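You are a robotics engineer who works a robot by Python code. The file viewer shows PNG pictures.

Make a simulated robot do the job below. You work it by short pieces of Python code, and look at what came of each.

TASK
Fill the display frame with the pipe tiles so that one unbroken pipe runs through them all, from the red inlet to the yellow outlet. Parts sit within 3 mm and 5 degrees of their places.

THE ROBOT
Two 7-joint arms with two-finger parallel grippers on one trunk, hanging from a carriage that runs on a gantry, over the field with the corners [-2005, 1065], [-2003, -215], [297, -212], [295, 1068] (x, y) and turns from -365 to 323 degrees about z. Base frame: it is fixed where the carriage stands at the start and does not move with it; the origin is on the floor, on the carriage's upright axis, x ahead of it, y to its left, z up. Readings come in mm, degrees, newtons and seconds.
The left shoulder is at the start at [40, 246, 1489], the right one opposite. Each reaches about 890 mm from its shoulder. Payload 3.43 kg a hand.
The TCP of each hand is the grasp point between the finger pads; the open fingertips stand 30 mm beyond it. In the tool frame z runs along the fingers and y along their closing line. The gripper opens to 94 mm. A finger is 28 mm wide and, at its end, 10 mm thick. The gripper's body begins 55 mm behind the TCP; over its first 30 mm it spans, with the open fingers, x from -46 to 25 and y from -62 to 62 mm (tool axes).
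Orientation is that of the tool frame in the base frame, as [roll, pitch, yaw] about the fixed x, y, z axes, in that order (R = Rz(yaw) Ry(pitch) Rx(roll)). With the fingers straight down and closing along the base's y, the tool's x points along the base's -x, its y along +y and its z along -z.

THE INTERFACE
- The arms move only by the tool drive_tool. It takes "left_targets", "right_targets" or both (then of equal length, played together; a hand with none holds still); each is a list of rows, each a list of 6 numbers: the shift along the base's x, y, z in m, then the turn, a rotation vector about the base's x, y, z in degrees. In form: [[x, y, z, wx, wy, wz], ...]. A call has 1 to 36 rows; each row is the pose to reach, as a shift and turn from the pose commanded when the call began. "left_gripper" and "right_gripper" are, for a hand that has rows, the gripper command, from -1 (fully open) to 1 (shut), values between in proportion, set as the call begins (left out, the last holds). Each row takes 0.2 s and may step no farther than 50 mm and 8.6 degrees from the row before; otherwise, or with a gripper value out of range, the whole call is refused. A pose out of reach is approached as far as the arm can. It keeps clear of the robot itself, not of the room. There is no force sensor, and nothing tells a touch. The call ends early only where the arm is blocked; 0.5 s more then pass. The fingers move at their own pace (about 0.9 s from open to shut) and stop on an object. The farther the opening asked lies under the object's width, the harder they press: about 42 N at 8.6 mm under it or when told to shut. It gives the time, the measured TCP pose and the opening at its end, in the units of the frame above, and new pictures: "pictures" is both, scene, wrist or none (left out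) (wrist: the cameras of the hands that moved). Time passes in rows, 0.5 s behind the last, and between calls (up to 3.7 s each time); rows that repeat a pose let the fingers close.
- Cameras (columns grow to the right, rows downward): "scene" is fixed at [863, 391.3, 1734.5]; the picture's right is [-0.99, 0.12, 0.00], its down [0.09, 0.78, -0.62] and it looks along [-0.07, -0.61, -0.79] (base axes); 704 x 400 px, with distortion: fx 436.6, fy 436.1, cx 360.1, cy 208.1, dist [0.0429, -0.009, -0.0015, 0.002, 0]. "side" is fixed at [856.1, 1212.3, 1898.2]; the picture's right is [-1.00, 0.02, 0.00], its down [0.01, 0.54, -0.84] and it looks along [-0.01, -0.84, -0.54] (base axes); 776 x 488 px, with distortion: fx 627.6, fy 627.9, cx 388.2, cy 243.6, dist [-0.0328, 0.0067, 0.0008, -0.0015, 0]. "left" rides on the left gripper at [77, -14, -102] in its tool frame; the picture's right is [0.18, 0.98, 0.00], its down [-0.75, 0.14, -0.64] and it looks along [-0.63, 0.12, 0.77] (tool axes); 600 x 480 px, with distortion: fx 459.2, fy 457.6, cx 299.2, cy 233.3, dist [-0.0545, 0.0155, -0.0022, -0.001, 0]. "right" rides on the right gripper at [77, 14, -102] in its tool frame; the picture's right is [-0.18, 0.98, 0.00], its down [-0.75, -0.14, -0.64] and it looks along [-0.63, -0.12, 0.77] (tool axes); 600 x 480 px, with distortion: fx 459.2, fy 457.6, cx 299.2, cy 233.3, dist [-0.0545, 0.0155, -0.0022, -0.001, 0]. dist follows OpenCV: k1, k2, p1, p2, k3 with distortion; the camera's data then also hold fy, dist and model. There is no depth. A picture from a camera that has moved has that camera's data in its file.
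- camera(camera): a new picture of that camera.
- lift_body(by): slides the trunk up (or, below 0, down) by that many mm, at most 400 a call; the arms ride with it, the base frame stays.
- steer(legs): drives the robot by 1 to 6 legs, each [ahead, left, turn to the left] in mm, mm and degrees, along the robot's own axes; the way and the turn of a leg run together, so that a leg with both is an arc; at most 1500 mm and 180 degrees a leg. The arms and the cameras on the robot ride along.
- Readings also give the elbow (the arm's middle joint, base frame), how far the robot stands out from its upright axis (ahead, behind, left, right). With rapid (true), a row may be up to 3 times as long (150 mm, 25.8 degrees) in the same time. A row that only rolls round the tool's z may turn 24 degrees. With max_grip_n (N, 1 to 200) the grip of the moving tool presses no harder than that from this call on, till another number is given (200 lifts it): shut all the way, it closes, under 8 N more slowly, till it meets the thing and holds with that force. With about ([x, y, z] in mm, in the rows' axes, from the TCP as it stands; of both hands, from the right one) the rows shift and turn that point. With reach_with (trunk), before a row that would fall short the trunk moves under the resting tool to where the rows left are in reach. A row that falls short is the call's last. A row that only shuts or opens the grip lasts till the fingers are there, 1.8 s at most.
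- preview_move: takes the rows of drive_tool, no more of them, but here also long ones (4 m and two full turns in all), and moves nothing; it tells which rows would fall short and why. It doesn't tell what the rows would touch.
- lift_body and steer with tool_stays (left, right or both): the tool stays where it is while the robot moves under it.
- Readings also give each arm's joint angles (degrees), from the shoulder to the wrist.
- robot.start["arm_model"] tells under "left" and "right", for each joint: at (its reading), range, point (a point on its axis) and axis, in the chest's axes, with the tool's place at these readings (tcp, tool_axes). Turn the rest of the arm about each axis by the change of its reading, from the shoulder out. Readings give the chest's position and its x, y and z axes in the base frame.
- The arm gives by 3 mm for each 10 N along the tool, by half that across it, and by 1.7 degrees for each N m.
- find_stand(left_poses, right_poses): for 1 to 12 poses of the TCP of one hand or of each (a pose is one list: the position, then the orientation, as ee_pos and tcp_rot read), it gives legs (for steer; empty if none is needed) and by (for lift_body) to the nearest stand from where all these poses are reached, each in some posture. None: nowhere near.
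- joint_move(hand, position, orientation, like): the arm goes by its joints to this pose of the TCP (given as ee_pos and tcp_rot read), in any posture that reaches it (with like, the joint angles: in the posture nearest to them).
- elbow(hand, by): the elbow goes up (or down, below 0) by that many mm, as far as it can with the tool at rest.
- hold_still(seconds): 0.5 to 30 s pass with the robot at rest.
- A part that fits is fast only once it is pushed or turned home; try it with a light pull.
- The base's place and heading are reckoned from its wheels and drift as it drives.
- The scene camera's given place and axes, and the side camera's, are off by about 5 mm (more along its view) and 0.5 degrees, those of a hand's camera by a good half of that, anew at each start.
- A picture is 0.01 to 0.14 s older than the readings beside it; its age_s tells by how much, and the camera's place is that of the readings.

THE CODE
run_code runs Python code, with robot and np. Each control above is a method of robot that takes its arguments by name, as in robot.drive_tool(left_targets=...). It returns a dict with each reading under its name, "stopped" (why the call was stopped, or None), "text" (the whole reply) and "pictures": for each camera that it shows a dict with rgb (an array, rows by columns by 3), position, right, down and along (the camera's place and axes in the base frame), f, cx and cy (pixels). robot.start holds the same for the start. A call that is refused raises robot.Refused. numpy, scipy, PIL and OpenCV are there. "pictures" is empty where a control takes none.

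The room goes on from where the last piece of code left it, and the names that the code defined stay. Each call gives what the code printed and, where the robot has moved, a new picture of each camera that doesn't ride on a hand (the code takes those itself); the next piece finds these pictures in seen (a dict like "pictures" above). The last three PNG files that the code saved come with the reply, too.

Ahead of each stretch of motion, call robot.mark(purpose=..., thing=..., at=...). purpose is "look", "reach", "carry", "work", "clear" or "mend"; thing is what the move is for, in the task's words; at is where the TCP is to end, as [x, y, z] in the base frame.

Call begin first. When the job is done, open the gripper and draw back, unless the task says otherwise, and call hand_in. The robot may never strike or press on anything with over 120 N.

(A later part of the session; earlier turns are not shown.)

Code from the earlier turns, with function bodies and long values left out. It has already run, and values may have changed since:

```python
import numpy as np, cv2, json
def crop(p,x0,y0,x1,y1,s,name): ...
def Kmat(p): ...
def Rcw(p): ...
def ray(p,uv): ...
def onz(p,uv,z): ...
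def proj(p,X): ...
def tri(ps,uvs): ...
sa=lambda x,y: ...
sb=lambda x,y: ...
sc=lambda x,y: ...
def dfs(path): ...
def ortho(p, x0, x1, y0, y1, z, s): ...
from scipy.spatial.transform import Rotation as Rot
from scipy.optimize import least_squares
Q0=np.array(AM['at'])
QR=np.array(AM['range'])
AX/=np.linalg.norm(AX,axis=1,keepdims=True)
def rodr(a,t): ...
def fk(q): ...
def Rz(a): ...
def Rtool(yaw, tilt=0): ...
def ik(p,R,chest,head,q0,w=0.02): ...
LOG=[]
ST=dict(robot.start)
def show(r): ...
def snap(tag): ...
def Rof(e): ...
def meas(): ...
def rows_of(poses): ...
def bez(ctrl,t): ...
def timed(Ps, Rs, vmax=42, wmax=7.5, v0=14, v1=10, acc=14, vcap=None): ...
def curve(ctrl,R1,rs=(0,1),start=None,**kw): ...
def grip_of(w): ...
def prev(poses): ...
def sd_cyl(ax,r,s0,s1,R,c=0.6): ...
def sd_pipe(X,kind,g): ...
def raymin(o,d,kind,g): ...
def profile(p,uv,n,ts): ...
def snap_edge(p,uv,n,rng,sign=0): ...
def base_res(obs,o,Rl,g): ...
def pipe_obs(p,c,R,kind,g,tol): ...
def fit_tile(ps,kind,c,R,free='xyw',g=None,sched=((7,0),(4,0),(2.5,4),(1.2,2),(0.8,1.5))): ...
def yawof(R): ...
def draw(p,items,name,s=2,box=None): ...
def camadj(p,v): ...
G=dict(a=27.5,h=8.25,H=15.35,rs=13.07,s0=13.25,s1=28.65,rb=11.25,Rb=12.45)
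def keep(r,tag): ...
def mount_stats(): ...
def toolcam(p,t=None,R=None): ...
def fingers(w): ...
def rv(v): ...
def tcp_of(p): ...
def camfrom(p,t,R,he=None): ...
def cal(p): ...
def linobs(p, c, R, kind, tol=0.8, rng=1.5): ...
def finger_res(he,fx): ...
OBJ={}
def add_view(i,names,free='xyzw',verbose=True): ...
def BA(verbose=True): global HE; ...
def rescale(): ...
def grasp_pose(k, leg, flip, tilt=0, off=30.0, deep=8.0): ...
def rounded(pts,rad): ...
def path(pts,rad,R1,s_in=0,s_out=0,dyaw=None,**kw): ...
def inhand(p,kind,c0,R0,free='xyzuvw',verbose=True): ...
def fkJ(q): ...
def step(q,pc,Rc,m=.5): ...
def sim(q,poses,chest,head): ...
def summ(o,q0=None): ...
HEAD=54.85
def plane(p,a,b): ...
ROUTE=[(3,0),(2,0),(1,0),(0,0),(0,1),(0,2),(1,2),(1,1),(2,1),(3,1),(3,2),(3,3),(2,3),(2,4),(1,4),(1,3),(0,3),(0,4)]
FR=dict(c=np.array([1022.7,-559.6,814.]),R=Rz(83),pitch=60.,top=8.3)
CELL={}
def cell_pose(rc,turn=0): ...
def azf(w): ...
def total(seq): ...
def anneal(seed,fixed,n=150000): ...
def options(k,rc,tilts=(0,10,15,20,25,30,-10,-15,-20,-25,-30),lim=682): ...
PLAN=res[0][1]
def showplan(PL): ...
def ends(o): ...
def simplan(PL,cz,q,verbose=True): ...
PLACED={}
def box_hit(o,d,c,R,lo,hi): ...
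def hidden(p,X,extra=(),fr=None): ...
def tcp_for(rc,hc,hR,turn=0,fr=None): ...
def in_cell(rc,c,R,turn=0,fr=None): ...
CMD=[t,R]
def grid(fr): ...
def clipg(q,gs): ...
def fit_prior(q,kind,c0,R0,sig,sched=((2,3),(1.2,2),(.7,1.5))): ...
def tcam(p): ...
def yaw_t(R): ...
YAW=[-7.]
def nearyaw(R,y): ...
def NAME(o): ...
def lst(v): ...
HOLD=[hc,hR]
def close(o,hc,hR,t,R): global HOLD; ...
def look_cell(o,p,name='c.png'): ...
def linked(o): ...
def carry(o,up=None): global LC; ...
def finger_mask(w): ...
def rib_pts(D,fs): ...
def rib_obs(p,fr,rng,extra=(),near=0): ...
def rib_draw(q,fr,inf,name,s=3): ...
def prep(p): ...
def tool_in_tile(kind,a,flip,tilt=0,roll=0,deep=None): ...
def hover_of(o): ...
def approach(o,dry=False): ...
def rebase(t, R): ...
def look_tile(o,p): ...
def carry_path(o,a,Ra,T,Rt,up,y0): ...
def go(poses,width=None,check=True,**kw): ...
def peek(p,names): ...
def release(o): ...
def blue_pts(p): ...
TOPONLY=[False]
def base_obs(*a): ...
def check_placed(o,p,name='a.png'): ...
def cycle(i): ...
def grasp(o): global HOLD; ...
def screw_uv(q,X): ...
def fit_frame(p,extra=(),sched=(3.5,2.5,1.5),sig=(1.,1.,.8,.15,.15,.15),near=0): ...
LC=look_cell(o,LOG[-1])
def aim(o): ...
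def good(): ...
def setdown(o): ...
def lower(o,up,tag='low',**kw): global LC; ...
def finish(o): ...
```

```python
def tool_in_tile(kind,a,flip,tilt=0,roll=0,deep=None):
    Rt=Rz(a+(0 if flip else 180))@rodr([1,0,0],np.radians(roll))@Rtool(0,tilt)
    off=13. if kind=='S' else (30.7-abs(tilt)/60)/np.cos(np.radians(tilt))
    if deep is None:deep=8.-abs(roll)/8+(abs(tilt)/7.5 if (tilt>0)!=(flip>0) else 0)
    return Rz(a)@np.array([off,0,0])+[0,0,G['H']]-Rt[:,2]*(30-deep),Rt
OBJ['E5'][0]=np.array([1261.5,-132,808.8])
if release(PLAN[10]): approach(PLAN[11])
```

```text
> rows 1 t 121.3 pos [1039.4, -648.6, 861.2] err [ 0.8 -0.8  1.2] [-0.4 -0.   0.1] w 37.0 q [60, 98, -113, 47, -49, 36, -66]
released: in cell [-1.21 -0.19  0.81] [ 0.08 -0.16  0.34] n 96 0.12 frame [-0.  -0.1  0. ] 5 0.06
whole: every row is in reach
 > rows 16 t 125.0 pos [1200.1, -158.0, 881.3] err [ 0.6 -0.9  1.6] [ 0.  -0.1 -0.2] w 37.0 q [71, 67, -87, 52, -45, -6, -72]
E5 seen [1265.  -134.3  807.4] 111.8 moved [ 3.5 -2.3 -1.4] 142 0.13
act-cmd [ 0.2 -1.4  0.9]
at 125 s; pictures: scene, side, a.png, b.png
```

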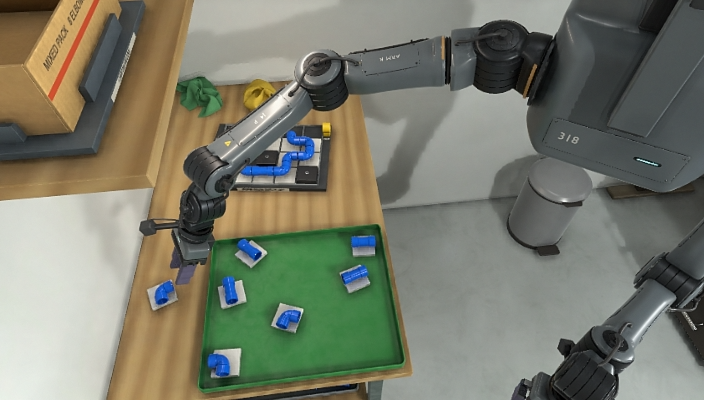

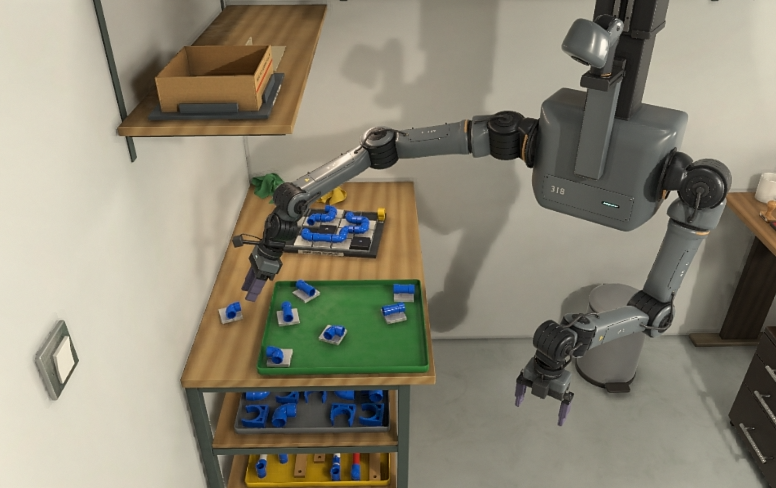

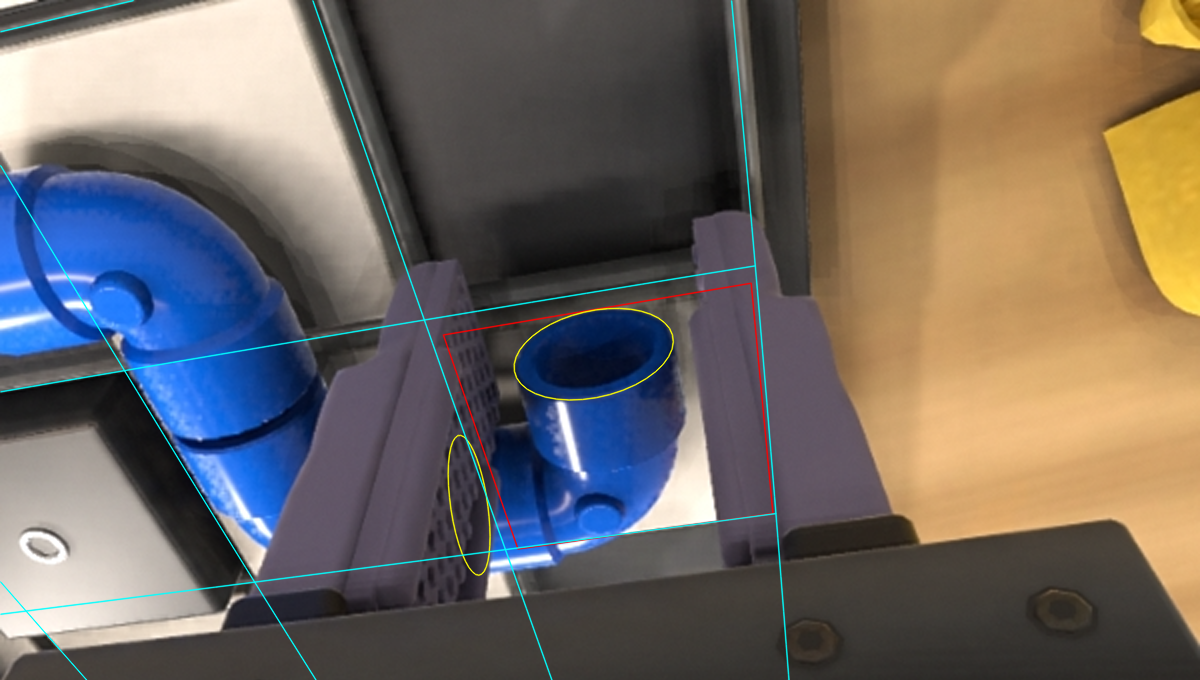

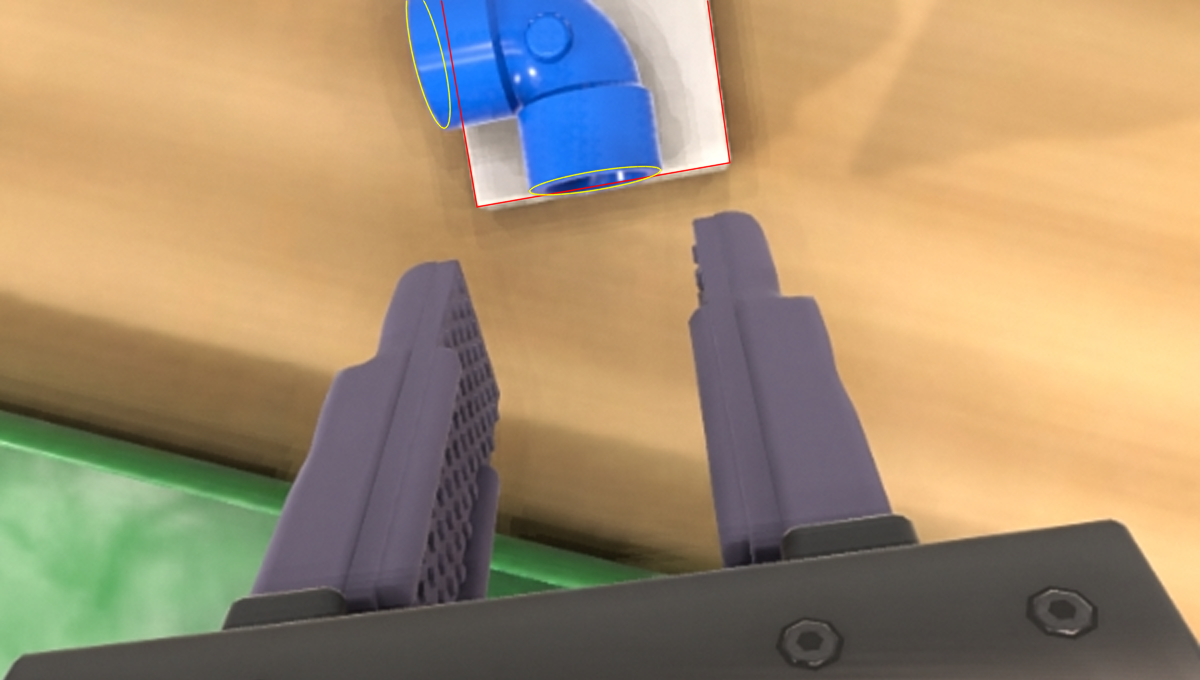

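```python
OBJ['E5'][0][2]=808.3
finish(PLAN[11])
```

```text
> rows 3 t 126.1 pos [1224.0, -149.2, 840.0] err [-0.3  1.4  0.6] [ 0.1 -0.1  0. ] w 37.0 q [68, 55, -89, 30, -40, 3, -77]
tool off in tile (along sleeve, across, up) [ 0.55 -0.07 -0.14] moved [-0.7  0.9 -0.2 -0.   0.  -0.1] 184 0.16 act-cmd [-1.3  0.9  0.2]
 > rows 1 t 126.8 pos [1224.0, -149.2, 839.9] err [-0.3  1.4  0.5] [ 0.1 -0.1  0. ] w 25.7 q [68, 55, -89, 30, -40, 2, -77]
held [23.06  0.08 49.12] vs expected [ 0.12  0.03  0.08 -0.21 -0.13  0.07] 167 0.14
 > rows 16 t 130.4 pos [1081.4, -653.2, 899.0] err [-0.6  0.7 -0.7] [-0.3 -0.3 -0. ] w 25.7 q [68, 116, -113, 72, -24, 6, -59]
in cell [ 0.54  1.28 43.09] [-0.23  0.34 -0.17] | frame [ 0.5 -0.1  1.2] 82.18 29 0.51 | slip [-0.   0.   0.  -0.   0.  -0.1] 121 0.12 | act-cmd [-0.7  1.  -0.8]
aim (array([-0.10961716,  0.        ]), np.False_)
CHECK
at 130 s; pictures: scene, side, b.png, c.png
```

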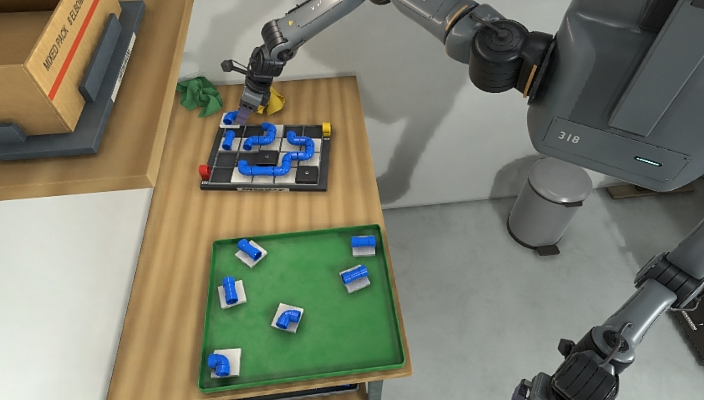

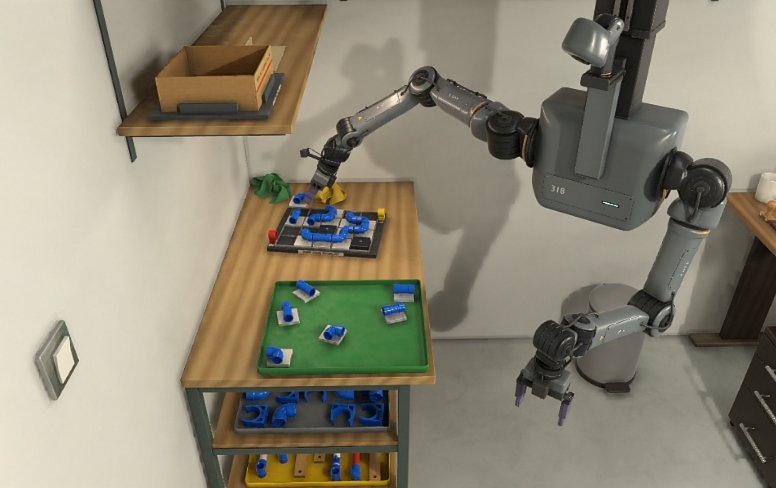

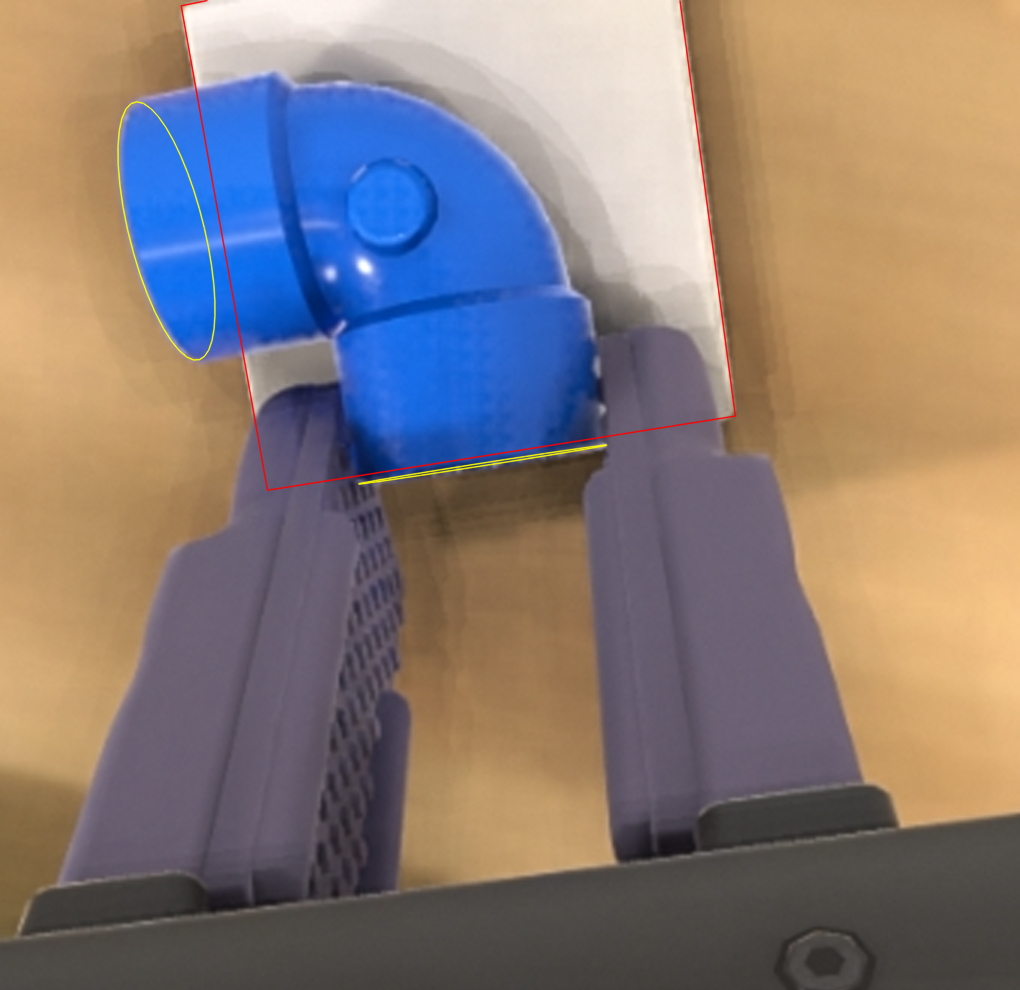

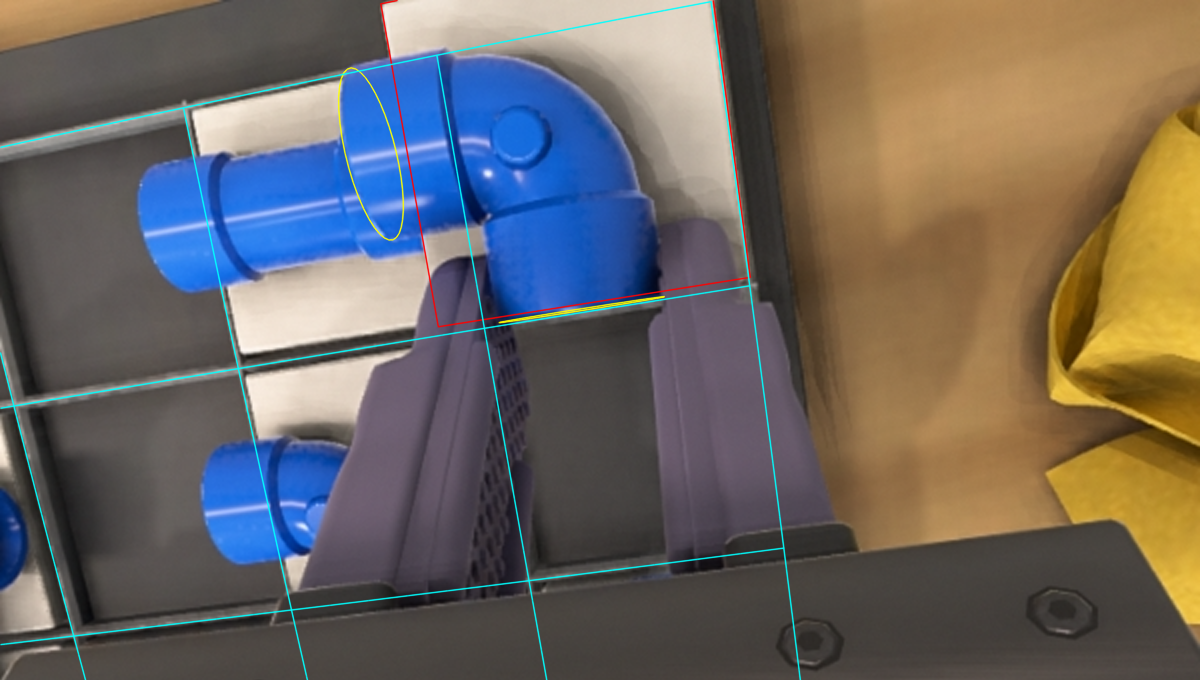

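```python
def vs_placed(p,cells):
    q=cal(p);out=[]
    for rc in cells:
        kind,c,R=PLACED[rc];TOPONLY[0]=True
        c2,R2,x,n,rms=fit_prior(q,kind,c,R,[1.5,1.5,.6,.2,.2,.5],sched=((1.5,2.5),(1,2),(.6,1.5)));TOPONLY[0]=False
        print(rc,'seen shifted (frame axes)',np.round(FR['R'].T@x[:3],2),n,round(rms,2));out.append((x[:3],n,rms))
    return out
o=PLAN[11];v=vs_placed(LOG[-1],[(1,0)]);print('rib shift',np.round(FR['R'].T@LOG[-1]['finf']['x'][:3],2))
if np.abs(v[0][0][:2]-LOG[-1]['finf']['x'][:2]).max()<1: lower(o,-1.5,'seat')
```

```text
(1, 0) seen shifted (frame axes) [-0.03 -1.3   0.33] 155 0.13
rib shift [-0.   -0.63  1.23]
 > rows 5 t 131.8 pos [1083.9, -653.4, 854.9] err [1.7 0.1 0.7] [-0.3 -0.2 -0.1] w 25.7 q [72, 112, -124, 68, -17, 7, -56]
in cell [-0.05 -0.19  0.66] [-0.18  0.31 -0.1 ] | frame [0.7 0.1 0.1] 82.05 18 0.09 | slip [ 0.2 -0.  -0.9 -0.  -0.1 -0. ] 138 0.14 | act-cmd [ 0.6 -0.2  1. ]
at 132 s; pictures: scene, side, c.png
```

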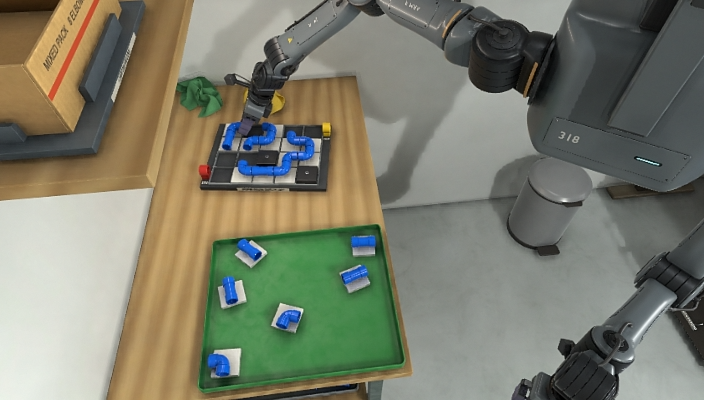

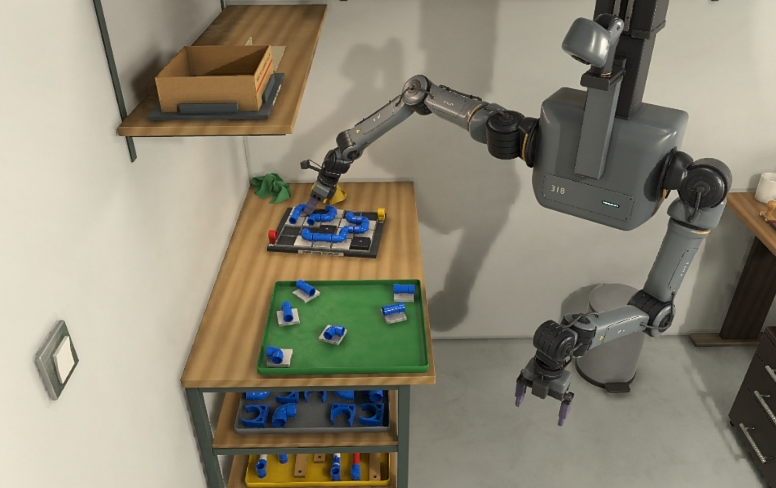

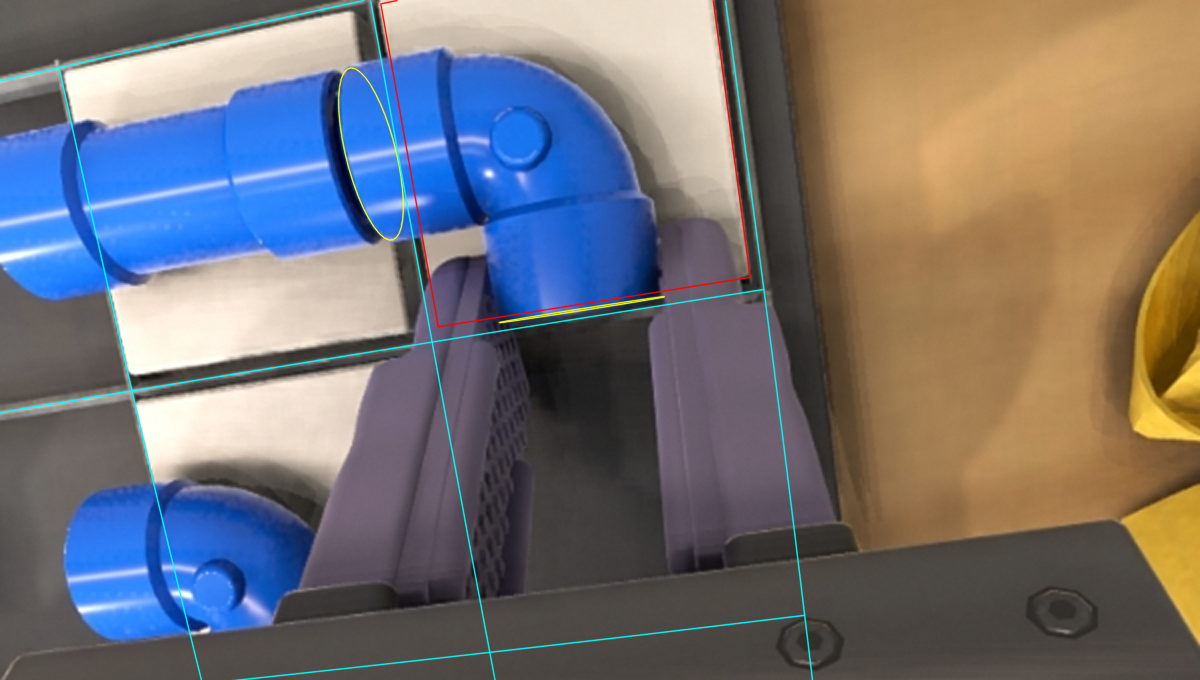

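```python
ix={p['tag']:i for i,p in enumerate(LOG)}
A=[plane(cal(LOG[4]),(895,0),(862,385)),plane(cal(LOG[ix['gripE11']]),(260,493.3),(940,365.3))]
for x in (866,950):print('rim',x,np.linalg.solve(np.array([n[1:] for n,d in A]),np.array([d-n[0]*x for n,d in A])))
p=LOG[ix['hov14']];q=cal(p);th=np.linspace(0,2*np.pi,50)
rings=[(np.array([-90,151,23.8+.5])+r_*np.c_[np.cos(th),0*th,np.sin(th)])@p['fr']['R'].T+p['fr']['c'] for r_ in(13.2,16)]
draw(q,rings,'a.png',8,(380,170,520,290))
def tool_in_tile(kind,a,flip,tilt=0,roll=0,deep=None):
    Rt=Rz(a+(0 if flip else 180))@rodr([1,0,0],np.radians(roll))@Rtool(0,tilt)
    off=13. if kind=='S' else (30.7-abs(tilt)/60)/np.cos(np.radians(tilt))
    if deep is None:deep=8.-abs(roll)/8+(abs(tilt)/7.5 if (tilt>0)!=(flip>0) else 0)
    if kind=='E' and flip==0 and tilt<0:deep=4.5;off+=1.
    return Rz(a)@np.array([off,0,0])+[0,0,G['H']]-Rt[:,2]*(30-deep),Rt
PLAN[12]=dict(PLAN[12],tilt=-25,roll=0);OBJ['E9'][0]=np.array([1106.,44,812.6]);print(OBJ['E9'],ends(PLAN[12]))
approach(PLAN[12],dry=True)
```

```text
rim 866 [ 99.10999828 820.68485028]
rim 950 [ 98.78992643 821.2240575 ]
[array([1106. ,   44. ,  812.6]), array([[ 0.9998477 ,  0.01745241,  0.        ],
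       [-0.01745241,  0.9998477 ,  0.        ],
       [ 0.        ,  0.        ,  1.        ]]), 'tray'] [(array([1129.63359558,   43.58747405,  851.20899932]), array([[ 0.90616975, -0.01745241,  0.42255389],
       [-0.01581725, -0.9998477 , -0.00737571],
       [ 0.42261826,  0.        , -0.90630779]])), (array([1147.81330146, -505.00795795,  862.396706  ]), array([[-0.12497893, -0.9904463 , -0.05827863],
       [-0.89764919,  0.13789899, -0.41858069],
       [ 0.42261826,  0.        , -0.90630779]]))]
whole: every row is in reach
at 132 s; pictures: scene, side, a.png
```

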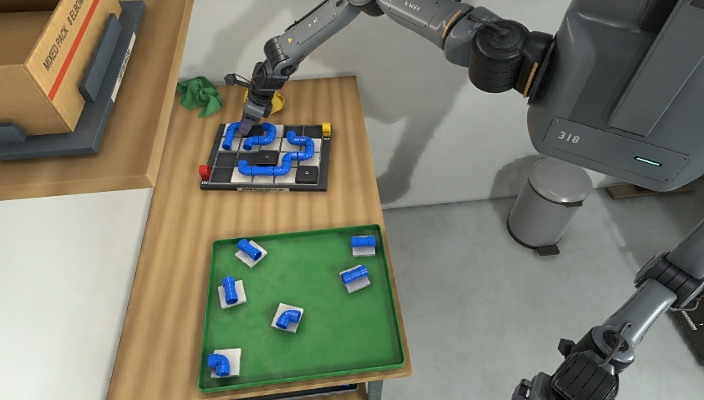

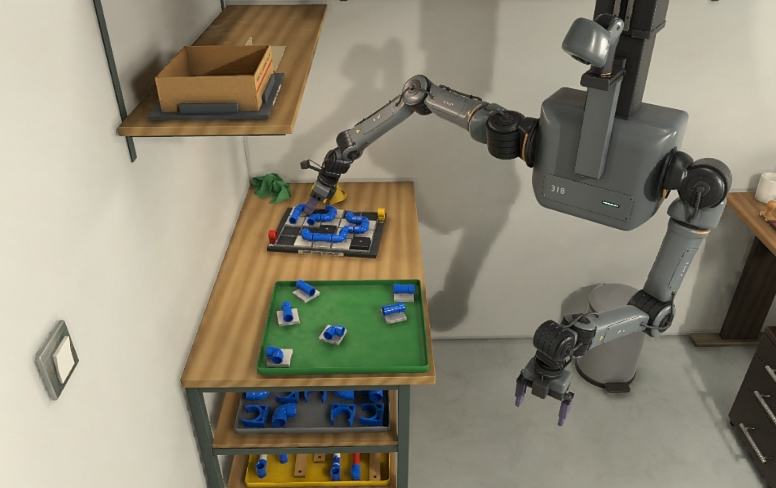

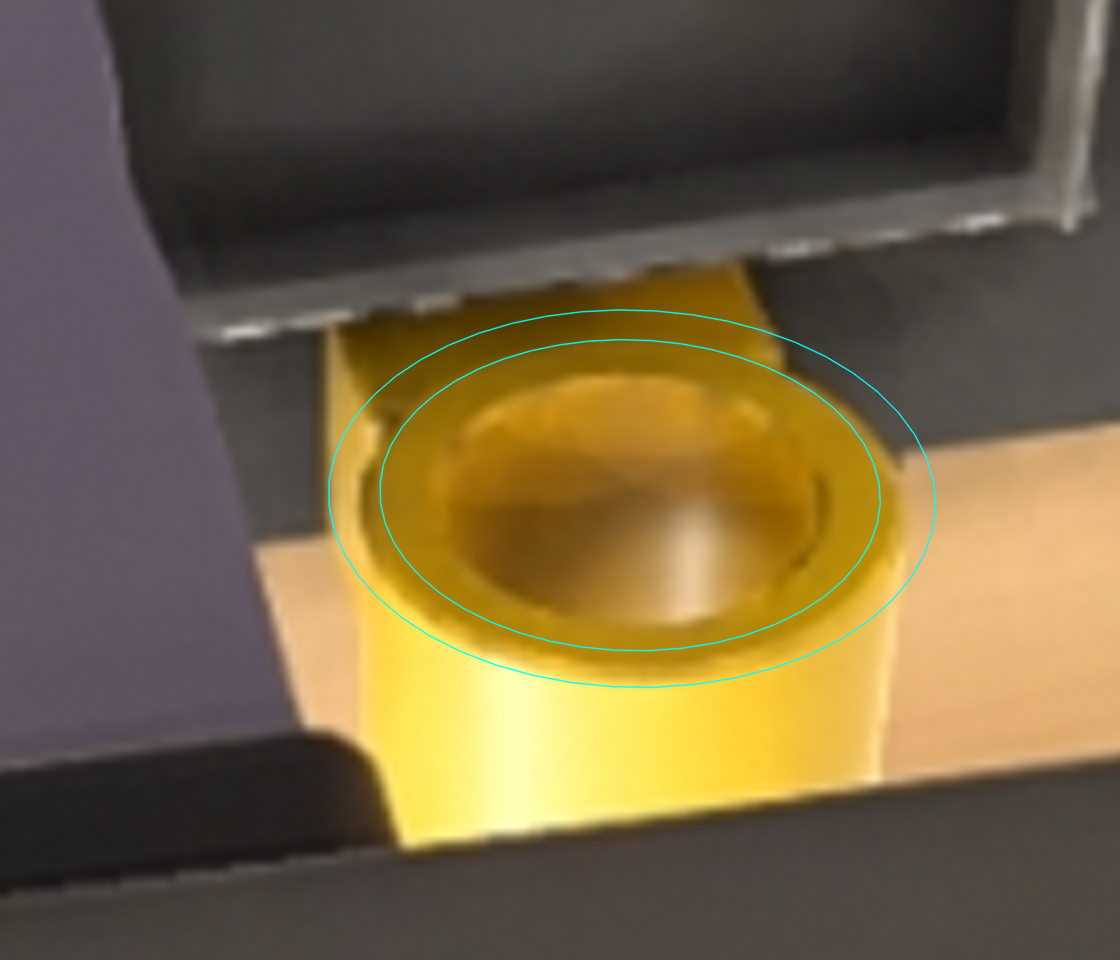

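```python
def tool_in_tile(kind,a,flip,tilt=0,roll=0,deep=None):
    Rt=Rz(a+(0 if flip else 180))@rodr([1,0,0],np.radians(roll))@Rtool(0,tilt)
    off=13. if kind=='S' else (30.7-abs(tilt)/60)/np.cos(np.radians(tilt))
    if deep is None:deep=8.-abs(roll)/8+(abs(tilt)/7.5 if (tilt>0)!=(flip>0) else 0)
    if kind=='E' and flip==0 and tilt<0:deep=6.;off+=.7
    return Rz(a)@np.array([off,0,0])+[0,0,G['H']]-Rt[:,2]*(30-deep),Rt
cycle(12)
```

```text
> rows 1 t 132.8 pos [1083.6, -653.1, 855.2] err [1.4 0.4 1. ] [-0.4 -0.1 -0.1] w 36.7 q [72, 111, -124, 68, -17, 7, -56]
released: in cell [ 0.07 -0.49  0.59] [-0.38  0.26 -0.09] n 179 0.12 frame [0.1 0.1 0.3] 23 0.11
whole: every row is in reach
 > rows 20 t 137.4 pos [1112.3, 46.4, 892.3] err [1.8 2.5 0.8] [-0.5 -0.2 -0.5] w 36.7 q [78, 32, -85, 27, -64, -22, -44]
E9 seen [1106.6   45.7  813.7] -2.8 moved [0.6 1.7 1.1] 133 0.12
act-cmd [1.5 1.3 1.1]
 > rows 3 t 138.7 pos [1129.3, 44.2, 850.5] err [-1.2 -0.3 -0.5] [-0.3 -0.1 -0.1] w 36.7 q [71, 25, -47, 7, -43, -44, -82]
tool off in tile (along sleeve, across, up) [-0.91 -0.53  0.67] moved [-0.2 -0.9  0.1  0.  -0.   0.2] 83 0.14 act-cmd [-1.2 -1.3 -0.3]
 > rows 1 t 139.4 pos [1129.3, 44.2, 850.4] err [-1.2 -0.3 -0.6] [-0.3 -0.1 -0.1] w 25.9 q [71, 25, -47, 7, -43, -44, -82]
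held [-3.657e+01  2.000e-02  2.466e+01] vs expected [ 0.35  0.1   0.02  0.03  0.04 -0.  ] 32 0.18
 > rows 17 t 144.3 pos [1146.6, -502.5, 907.1] err [-1.5  1.7  0.5] [-0.3 -0.1  0.1] w 25.9 q [19, 54, 38, 44, -14, -98, -74]
in cell [ 0.65  2.02 44.31] [-0.15  0.22  0.01] | frame [-0.4 -0.4  0.5] 82.06 28 0.27 | slip [-0.6 -0.4  0.  -0.1 -0.1  0. ] 49 0.15 | act-cmd [-2.3  0.7 -0.1]
aim (array([0. , 0.3]), np.False_)
 > rows 5 t 145.7 pos [1149.4, -505.6, 862.1] err [ 2.4 -1.5  0.9] [-0.1  0.1 -0. ] w 25.9 q [22, 54, 33, 34, -12, -90, -73]
in cell [-1.57 -0.53 -0.53] [0.06 0.17 0.03] | frame [ 0.4 -0.1  1. ] 82.09 16 0.16 | slip [-0.7 -0.  -0.1 -0.  -0.   0. ] 49 0.13 | act-cmd [ 1.9 -1.7  0.9]
at 146 s; pictures: scene, side, a.png, b.png, c.png
```

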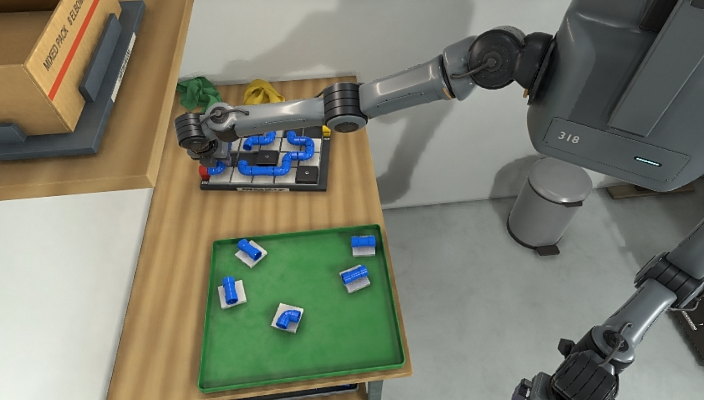

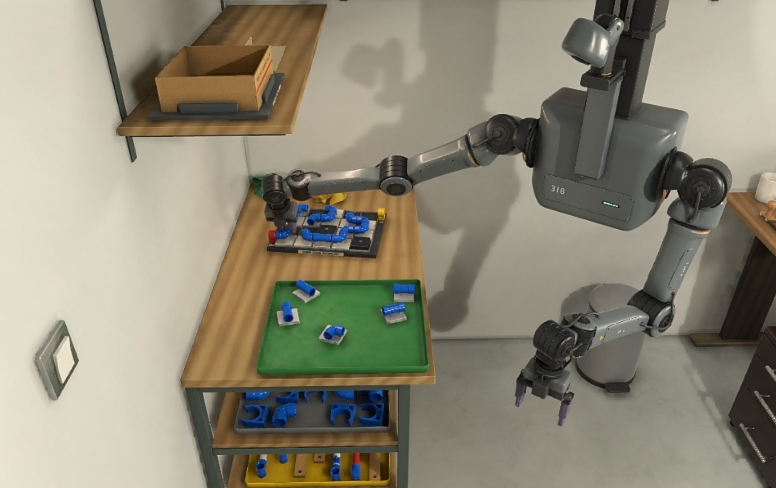

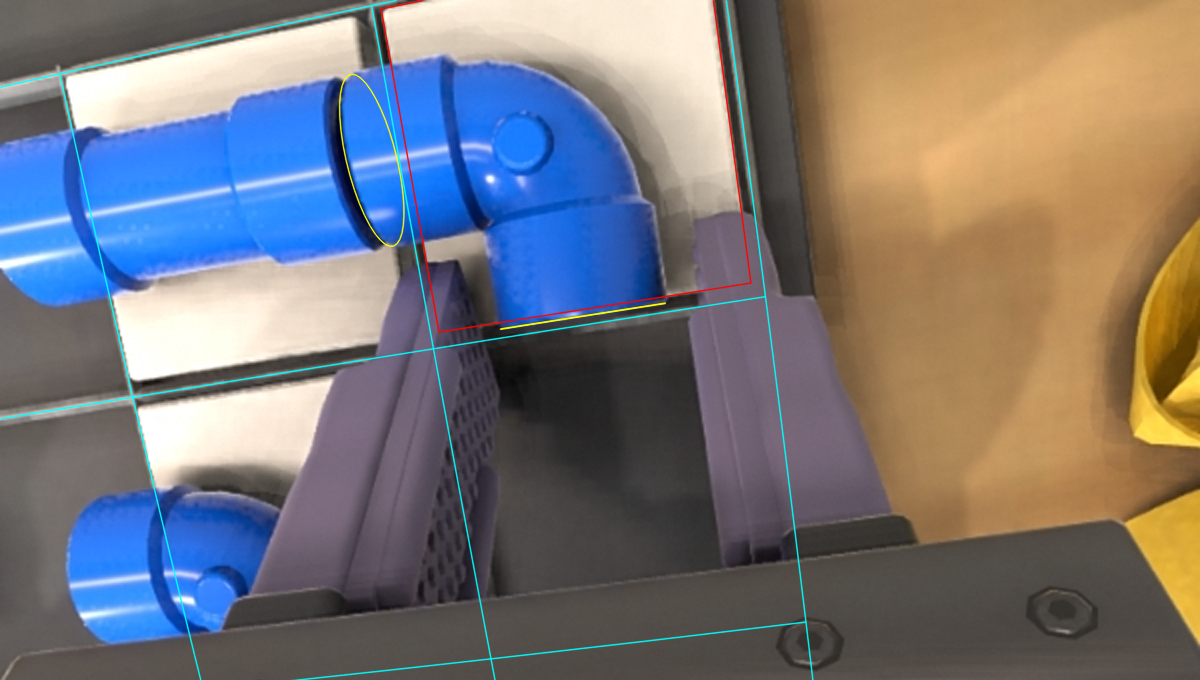

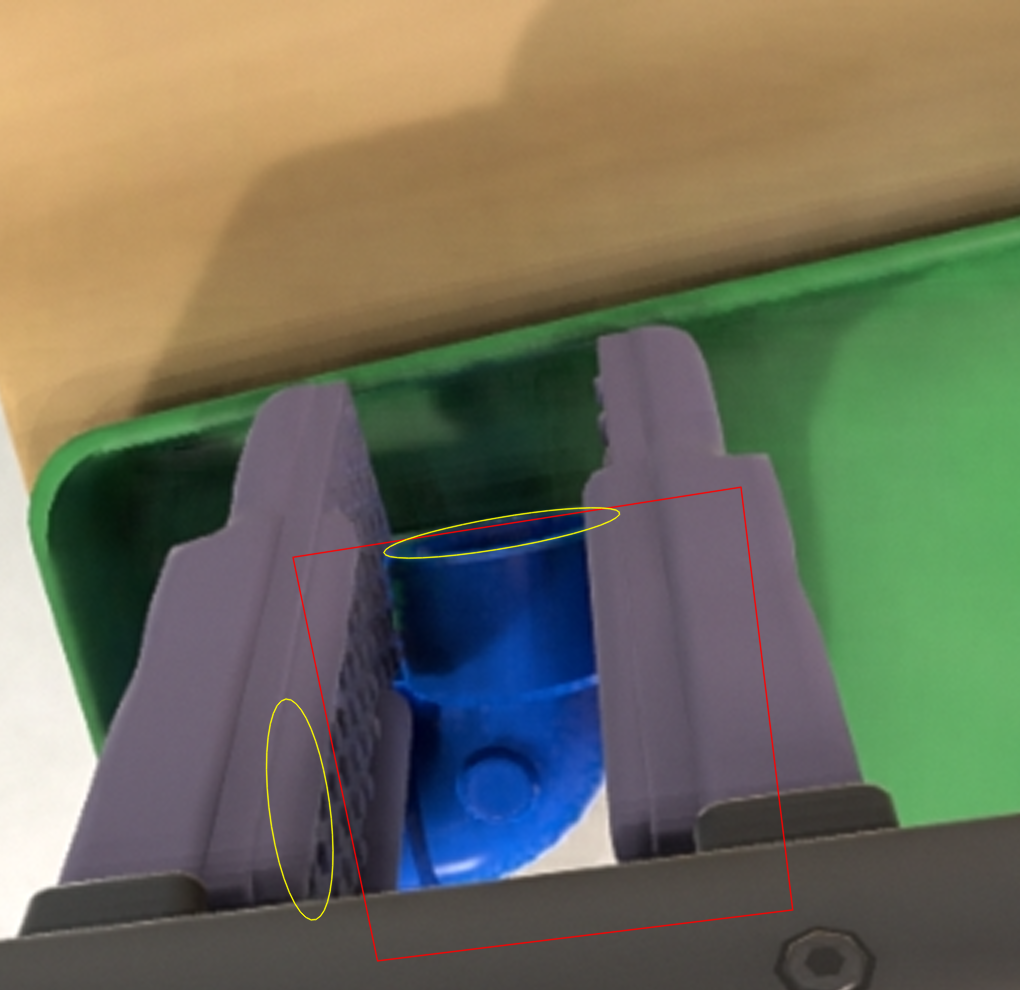

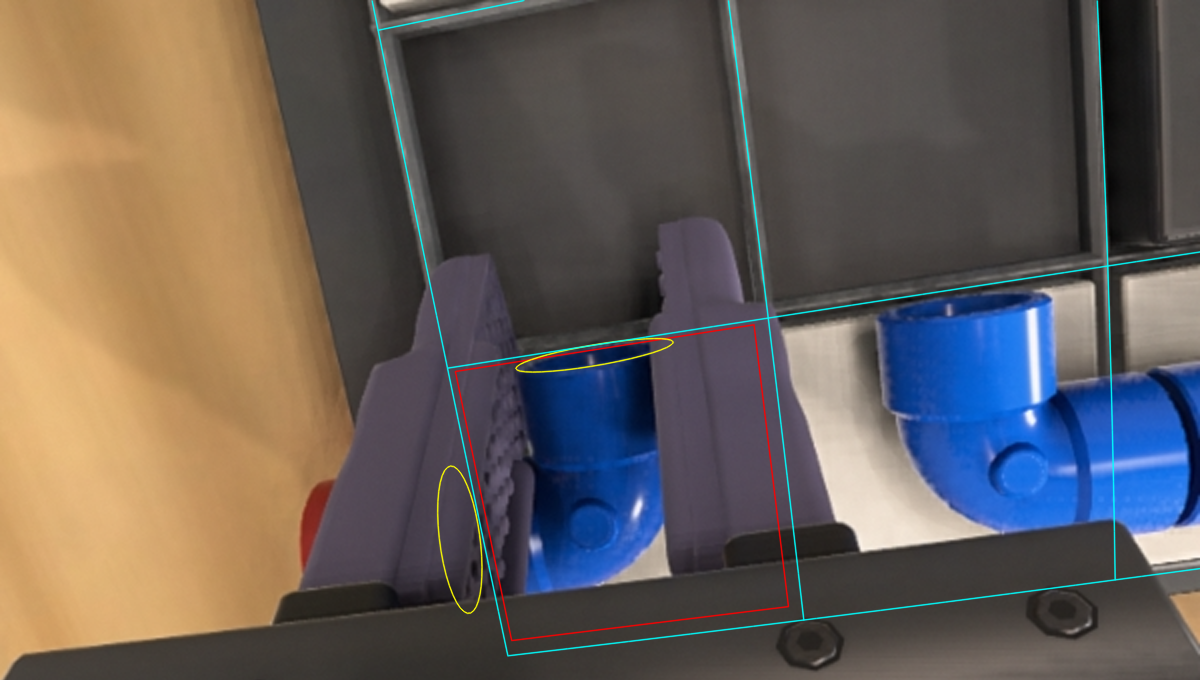

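```python
show(ST)
def simrest(PL,q,start,y):
    save=list(CMD);ch=np.array([292.5,-209,1246.]);pv=(start[0],start[1],y)
    for o in PL:
        (a,Ra),(b,Rb)=ends(o);y0=nearyaw(Ra,o['y0']);y1=nearyaw(Rb,o['y1'])
        CMD[:]=pv[:2];ps=path([CMD[0]+[0,0,55],a+[0,0,68],a],[(30,60),(60,25)],Ra,s_in=30,s_out=50,dyaw=y0-pv[2])
        s=sim(q,ps,ch,HEAD);q=s[-1][0];print('  to',o['tile'],len(ps),summ(s),np.round(s[-1][2]))
        CMD[:]=a,Ra;ps=path([a+[0,0,68],b+[0,0,68],b],[(35,60),(60,15)],Rb,s_in=40,s_out=50,dyaw=y1-y0)
        s=sim(q,ps,ch,HEAD);q=s[-1][0];print('     ',o['cell'],len(ps),summ(s),np.round(s[-1][2]));pv=(b,Rb,y1)
    CMD[:]=save
simrest(PLAN[13:],np.array(ST['right_joint angles']),CMD,YAW[0])
approach(PLAN[13],dry=True)
```

```text
stopped None | t 145.7 | right_ee_pos [1149.4 -505.6  862.1] | right_tcp_rot [179.6 -25.1 -97.8] | right_width 25.9 | right_joint angles [ 22.3  54.2  33.   34.  -12.1 -90.  -73. ] | right_elbow [ 803.2 -405.7 1081.6] | robot x, y, heading [ 295.8 -205.4   54.6] | chest position [ 292.9 -208.4 1245.5] | 
  to S3 13 end [40, 24, -146, 2, -7, -114, -95] err 193.7 maxstep 41 J2max 53 J4min 2 J7 -104..-60 elbow z 987 [ 723. -240.  987.]
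      (2, 0) 15 end [19, 49, -109, 10, -6, -114, -78] err 150.2 maxstep 18 J2max 51 J4min 2 J7 -116..-78 elbow z 992 [ 745. -402. 1008.]
  to S1 13 end [33, 28, -146, 2, 2, -114, -67] err 141.6 maxstep 10 J2max 50 J4min 2 J7 -86..-64 elbow z 974 [ 718. -280.  974.]
      (2, 1) 12 end [16, 43, -110, 4, -5, -114, -81] err 104.5 maxstep 29 J2max 48 J4min 2 J7 -118..-67 elbow z 979 [ 724. -394.  987.]
  to E7 16 end [41, 10, -146, 2, -17, -114, -42] err 103.3 maxstep 10 J2max 44 J4min 2 J7 -89..-40 elbow z 973 [ 667. -181.  973.]
      (0, 3) 19 end [-2, 41, -86, 2, -4, -114, 25] err 158.4 maxstep 14 J2max 44 J4min 2 J7 -41..25 elbow z 967 [ 671. -443.  969.]
  to S2 15 end [22, 14, -144, 2, 4, -114, -30] err 261.8 maxstep 13 J2max 43 J4min 2 J7 -30..25 elbow z 928 [ 626. -266.  928.]
      (0, 4) 15 end [-4, 39, -82, 2, -4, -114, 28] err 257.3 maxstep 28 J2max 41 J4min 2 J7 -34..28 elbow z 929 [ 658. -444.  963.]
  to S5 16 end [31, 8, -146, 2, -11, -114, -6] err 237.6 maxstep 12 J2max 41 J4min 2 J7 -11..29 elbow z 943 [ 629. -213.  943.]
      (0, 1) 19 end [4, 50, -96, 10, 3, -114, 13] err 208.1 maxstep 18 J2max 51 J4min 2 J7 -16..20 elbow z 945 [ 722. -441. 1004.]
whole: every row is in reach
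at 146 s; pictures: scene, side
```

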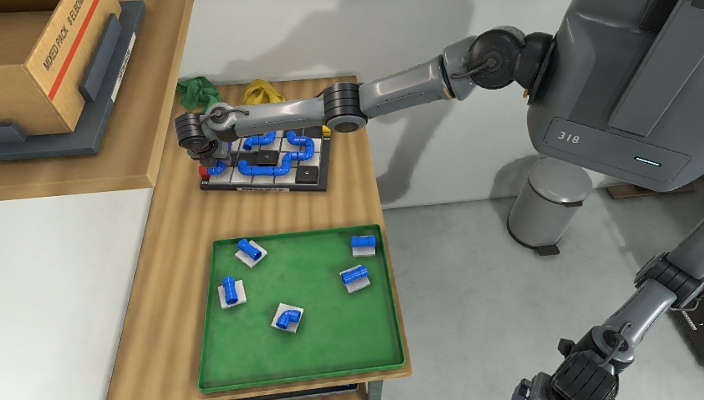

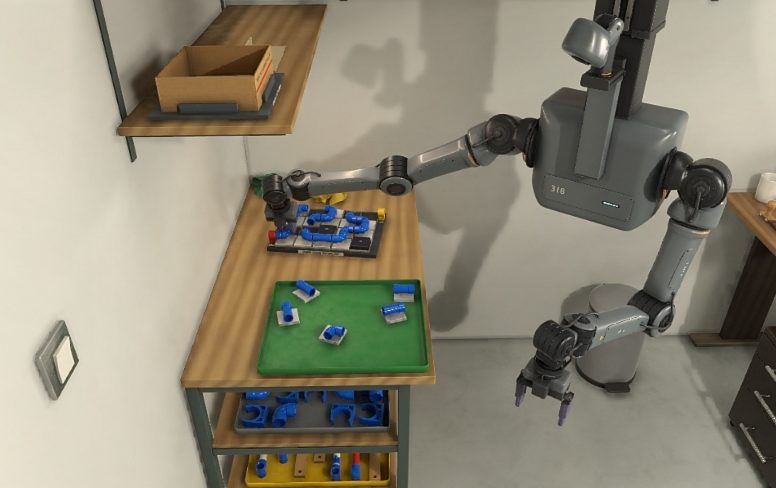

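```python
def step(q,pc,Rc,m=.5):
    lo=QR[:,0]+m;hi=QR[:,1]-m;q0=np.clip(q,lo+1e-3,hi-1e-3)
    def f(x):
        p,R,J,_=fkJ(x);D=R@Rc.T;return np.r_[p-pc,100*np.array([D[2,1]-D[1,2],D[0,2]-D[2,0],D[1,0]-D[0,1]]),.12*(x-q0)]
    s=least_squares(f,q0,jac=lambda x:np.vstack([fkJ(x)[2],.12*np.eye(7)]),bounds=(lo,hi),max_nfev=25)
    return s.x,np.linalg.norm(s.fun[:6]),fkJ(s.x)[3]
def simrest(PL,q,start,y,cz=1246.,lift=0):
    save=list(CMD);ch=np.array([292.5,-209,cz+lift]);pv=(start[0]+[0,0,lift],start[1],y)
    for o in PL:
        (a,Ra),(b,Rb)=ends(o);y0=nearyaw(Ra,o['y0']);y1=nearyaw(Rb,o['y1'])
        CMD[:]=pv[:2];ps=path([CMD[0]+[0,0,1 if lift else 55],a+[0,0,68],a],[(30,60),(60,25)],Ra,s_in=30,s_out=50,dyaw=y0-pv[2]);lift=0
        s=sim(q,ps,ch,HEAD);q=s[-1][0];print('  to',o['tile'],len(ps),summ(s),np.round(s[-1][2]))
        CMD[:]=a,Ra;ps=path([a+[0,0,68],b+[0,0,68],b],[(35,60),(60,15)],Rb,s_in=40,s_out=50,dyaw=y1-y0)
        s=sim(q,ps,ch,HEAD);q=s[-1][0];print('     ',o['cell'],len(ps),summ(s),np.round(s[-1][2]));pv=(b,Rb,y1)
    CMD[:]=save;return q,pv
q1,pv=simrest(PLAN[13:15],np.array(ST['right_joint angles']),CMD,YAW[0])
mk=lambda **k:dict(dict(tilt=0,roll=0,turn=0),**k)
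PB=[mk(tile='E7',cell=(0,3),a=90,flip=0,y0=-22,y1=-8),mk(tile='S2',cell=(0,4),turn=180,a=180,flip=0,y0=-3,y1=-8),mk(tile='S5',cell=(0,1),turn=180,a=180,flip=0,tilt=20,y0=18,y1=-8)]
for lift in(90,120,150):print('lift',lift);simrest(PB,q1,pv[:2],pv[2],lift=lift)
```

```text
to S3 13 end [40, 47, -51, 58, -29, -108, -45] err 205.6 maxstep 12 J2max 56 J4min 36 J7 -71..-44 elbow z 1065 [ 807. -310. 1069.]
      (2, 0) 15 end [18, 49, -110, 9, 0, -114, -83] err 203.9 maxstep 87 J2max 52 J4min 3 J7 -95..-45 elbow z 1003 [ 747. -401. 1009.]
  to S1 13 end [33, 27, -145, 3, 0, -114, -65] err 141.2 maxstep 4 J2max 50 J4min 3 J7 -84..-65 elbow z 974 [ 717. -277.  974.]
      (2, 1) 12 end [15, 43, -112, 3, 1, -114, -87] err 104.4 maxstep 5 J2max 46 J4min 3 J7 -87..-65 elbow z 979 [ 723. -392.  985.]
lift 90
  to E7 18 end [37, 8, -136, 3, -55, -114, -171] err 160.5 maxstep 11 J2max 42 J4min 3 J7 -171..-88 elbow z 1052 [ 644. -181. 1052.]
      (0, 3) 19 end [-2, 35, -87, 3, 0, -114, -158] err 152.8 maxstep 5 J2max 39 J4min 3 J7 -171..-158 elbow z 1040 [ 651. -423. 1042.]
  to S2 15 end [20, 8, -129, 3, -26, -114, -171] err 211.5 maxstep 5 J2max 38 J4min 3 J7 -171..-158 elbow z 1011 [ 592. -252. 1011.]
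      (0, 4) 15 end [-4, 33, -84, 3, 0, -114, -155] err 213.6 maxstep 7 J2max 36 J4min 3 J7 -171..-155 elbow z 1011 [ 639. -423. 1036.]
  to S5 16 end [26, 7, -146, 3, -20, -114, -171] err 216.8 maxstep 7 J2max 36 J4min 3 J7 -171..-155 elbow z 1019 [ 606. -231. 1019.]
      (0, 1) 18 end [6, 43, -83, 5, 1, -114, -155] err 211.3 maxstep 11 J2max 44 J4min 3 J7 -171..-154 elbow z 1019 [ 705. -412. 1068.]
lift 120
  to E7 18 end [35, 7, -136, 3, -54, -114, -171] err 172.9 maxstep 11 J2max 42 J4min 3 J7 -171..-88 elbow z 1077 [ 637. -186. 1077.]
      (0, 3) 19 end [-2, 34, -87, 3, 0, -114, -158] err 163.9 maxstep 5 J2max 37 J4min 3 J7 -171..-158 elbow z 1065 [ 644. -418. 1067.]
  to S2 15 end [19, 7, -129, 3, -25, -114, -171] err 198.4 maxstep 5 J2max 36 J4min 3 J7 -171..-158 elbow z 1039 [ 584. -255. 1039.]
      (0, 4) 15 end [-3, 32, -84, 3, 0, -114, -155] err 200.0 maxstep 7 J2max 35 J4min 3 J7 -171..-155 elbow z 1039 [ 632. -417. 1062.]
  to S5 16 end [24, 6, -146, 3, -20, -114, -171] err 207.1 maxstep 7 J2max 34 J4min 3 J7 -171..-155 elbow z 1046 [ 598. -236. 1046.]
      (0, 1) 18 end [5, 42, -83, 8, 3, -114, -156] err 213.3 maxstep 12 J2max 43 J4min 3 J7 -171..-152 elbow z 1046 [ 701. -412. 1096.]
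lift 150
  to E7 18 end [34, 7, -135, 3, -54, -114, -171] err 187.0 maxstep 11 J2max 42 J4min 3 J7 -171..-88 elbow z 1102 [ 630. -189. 1102.]
      (0, 3) 19 end [-2, 32, -87, 3, 0, -114, -158] err 176.9 maxstep 5 J2max 35 J4min 3 J7 -171..-158 elbow z 1090 [ 637. -413. 1092.]
  to S2 15 end [18, 6, -128, 3, -25, -114, -171] err 187.1 maxstep 5 J2max 34 J4min 3 J7 -171..-158 elbow z 1067 [ 576. -257. 1067.]
      (0, 4) 15 end [-3, 30, -84, 3, -1, -114, -154] err 188.3 maxstep 7 J2max 33 J4min 3 J7 -171..-154 elbow z 1067 [ 626. -411. 1087.]
  to S5 16 end [22, 6, -146, 3, -20, -114, -171] err 199.2 maxstep 7 J2max 32 J4min 3 J7 -171..-154 elbow z 1073 [ 591. -242. 1073.]
      (0, 1) 18 end [5, 42, -82, 10, 1, -114, -154] err 228.3 maxstep 11 J2max 44 J4min 3 J7 -171..-149 elbow z 1073 [ 700. -411. 1125.]
at 146 s; pictures: none, as the robot has not moved
```

```python
q=np.array(ST['right_joint angles']);p_,R_,J_,pts=fkJ(q);ch=np.array(ST['chest position'])
print(Rz(HEAD)@p_+ch,ST['right_ee_pos'],Rot.from_matrix(Rz(HEAD)@R_@Rof(ST['right_tcp_rot']).T).as_rotvec(degrees=True))
print(QR, np.round(AX,3),Q0,YAW,CMD[0])
o=PLAN[13];(a,Ra),_=ends(o);print(a,yaw_t(Ra))
ps=path([CMD[0]+[0,0,55],a+[0,0,68],a],[(30,60),(60,25)],Ra,s_in=30,s_out=50,dyaw=20)
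for (p_,R_),s in zip(ps,sim(q,ps,ch,HEAD)):print(np.round(p_),round(yaw_t(R_)),np.round(s[0]),round(s[1],1))
```

```text
[1149.1593797  -504.32136369  862.45426873] [1149.4, -505.6, 862.1] [176.24289536 -35.88897343   4.25847412]
[[ -66.  170.]
 [ -23.  147.]
 [-147.  147.]
 [   2.  144.]
 [ -84.   84.]
 [-115.  115.]
 [-172.  172.]] [[ 0.    -1.     0.   ]
 [-0.802  0.    -0.598]
 [ 0.416 -0.719 -0.557]
 [ 0.362 -0.432  0.827]
 [ 0.398 -0.73  -0.555]
 [ 0.878  0.478  0.   ]
 [ 0.001 -0.    -1.   ]] [ 36.72  45.97 -51.63  88.79 -83.59 -33.76 118.55] [np.float64(82.05991292979223)] [1147.03985412 -504.07215221  861.15960111]
[1103.96546891 -126.9169059   851.88793984] 102.76835661069438
[1147. -504.  882.] 82 [ 22.  55.  34.  36. -16. -93. -71.] 3.4
[1145. -488.  909.] 83 [ 23.  56.  33.  39. -26. -98. -61.] 20.0
[1141. -448.  917.] 86 [ 25.  54.  28.  41. -26. -99. -59.] 43.1
[1136. -407.  917.] 88 [ 26.  53.  22.  43. -26. -99. -56.] 65.5
[1131. -366.  918.] 90 [  27.   51.   15.   45.  -26. -100.  -54.] 89.3
[1127. -325.  918.] 93 [  28.   50.    6.   48.  -26. -101.  -51.] 114.2
[1122. -284.  918.] 95 [  29.   49.   -4.   51.  -26. -102.  -49.] 139.1
[1117. -242.  919.] 97 [  31.   49.  -15.   54.  -27. -104.  -47.] 161.7
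[1112. -201.  919.] 99 [  33.   49.  -26.   56.  -27. -105.  -46.] 180.1
[1108. -160.  918.] 101 [  37.   49.  -37.   58.  -28. -106.  -45.] 193.7
[1104. -127.  899.] 103 [  41.   48.  -49.   58.  -29. -108.  -44.] 202.6
[1104. -127.  869.] 103 [  40.   48.  -50.   58.  -29. -108.  -45.] 203.9
[1104. -127.  852.] 103 [  40.   47.  -51.   58.  -29. -108.  -45.] 205.6
at 146 s; pictures: none, as the robot has not moved
```

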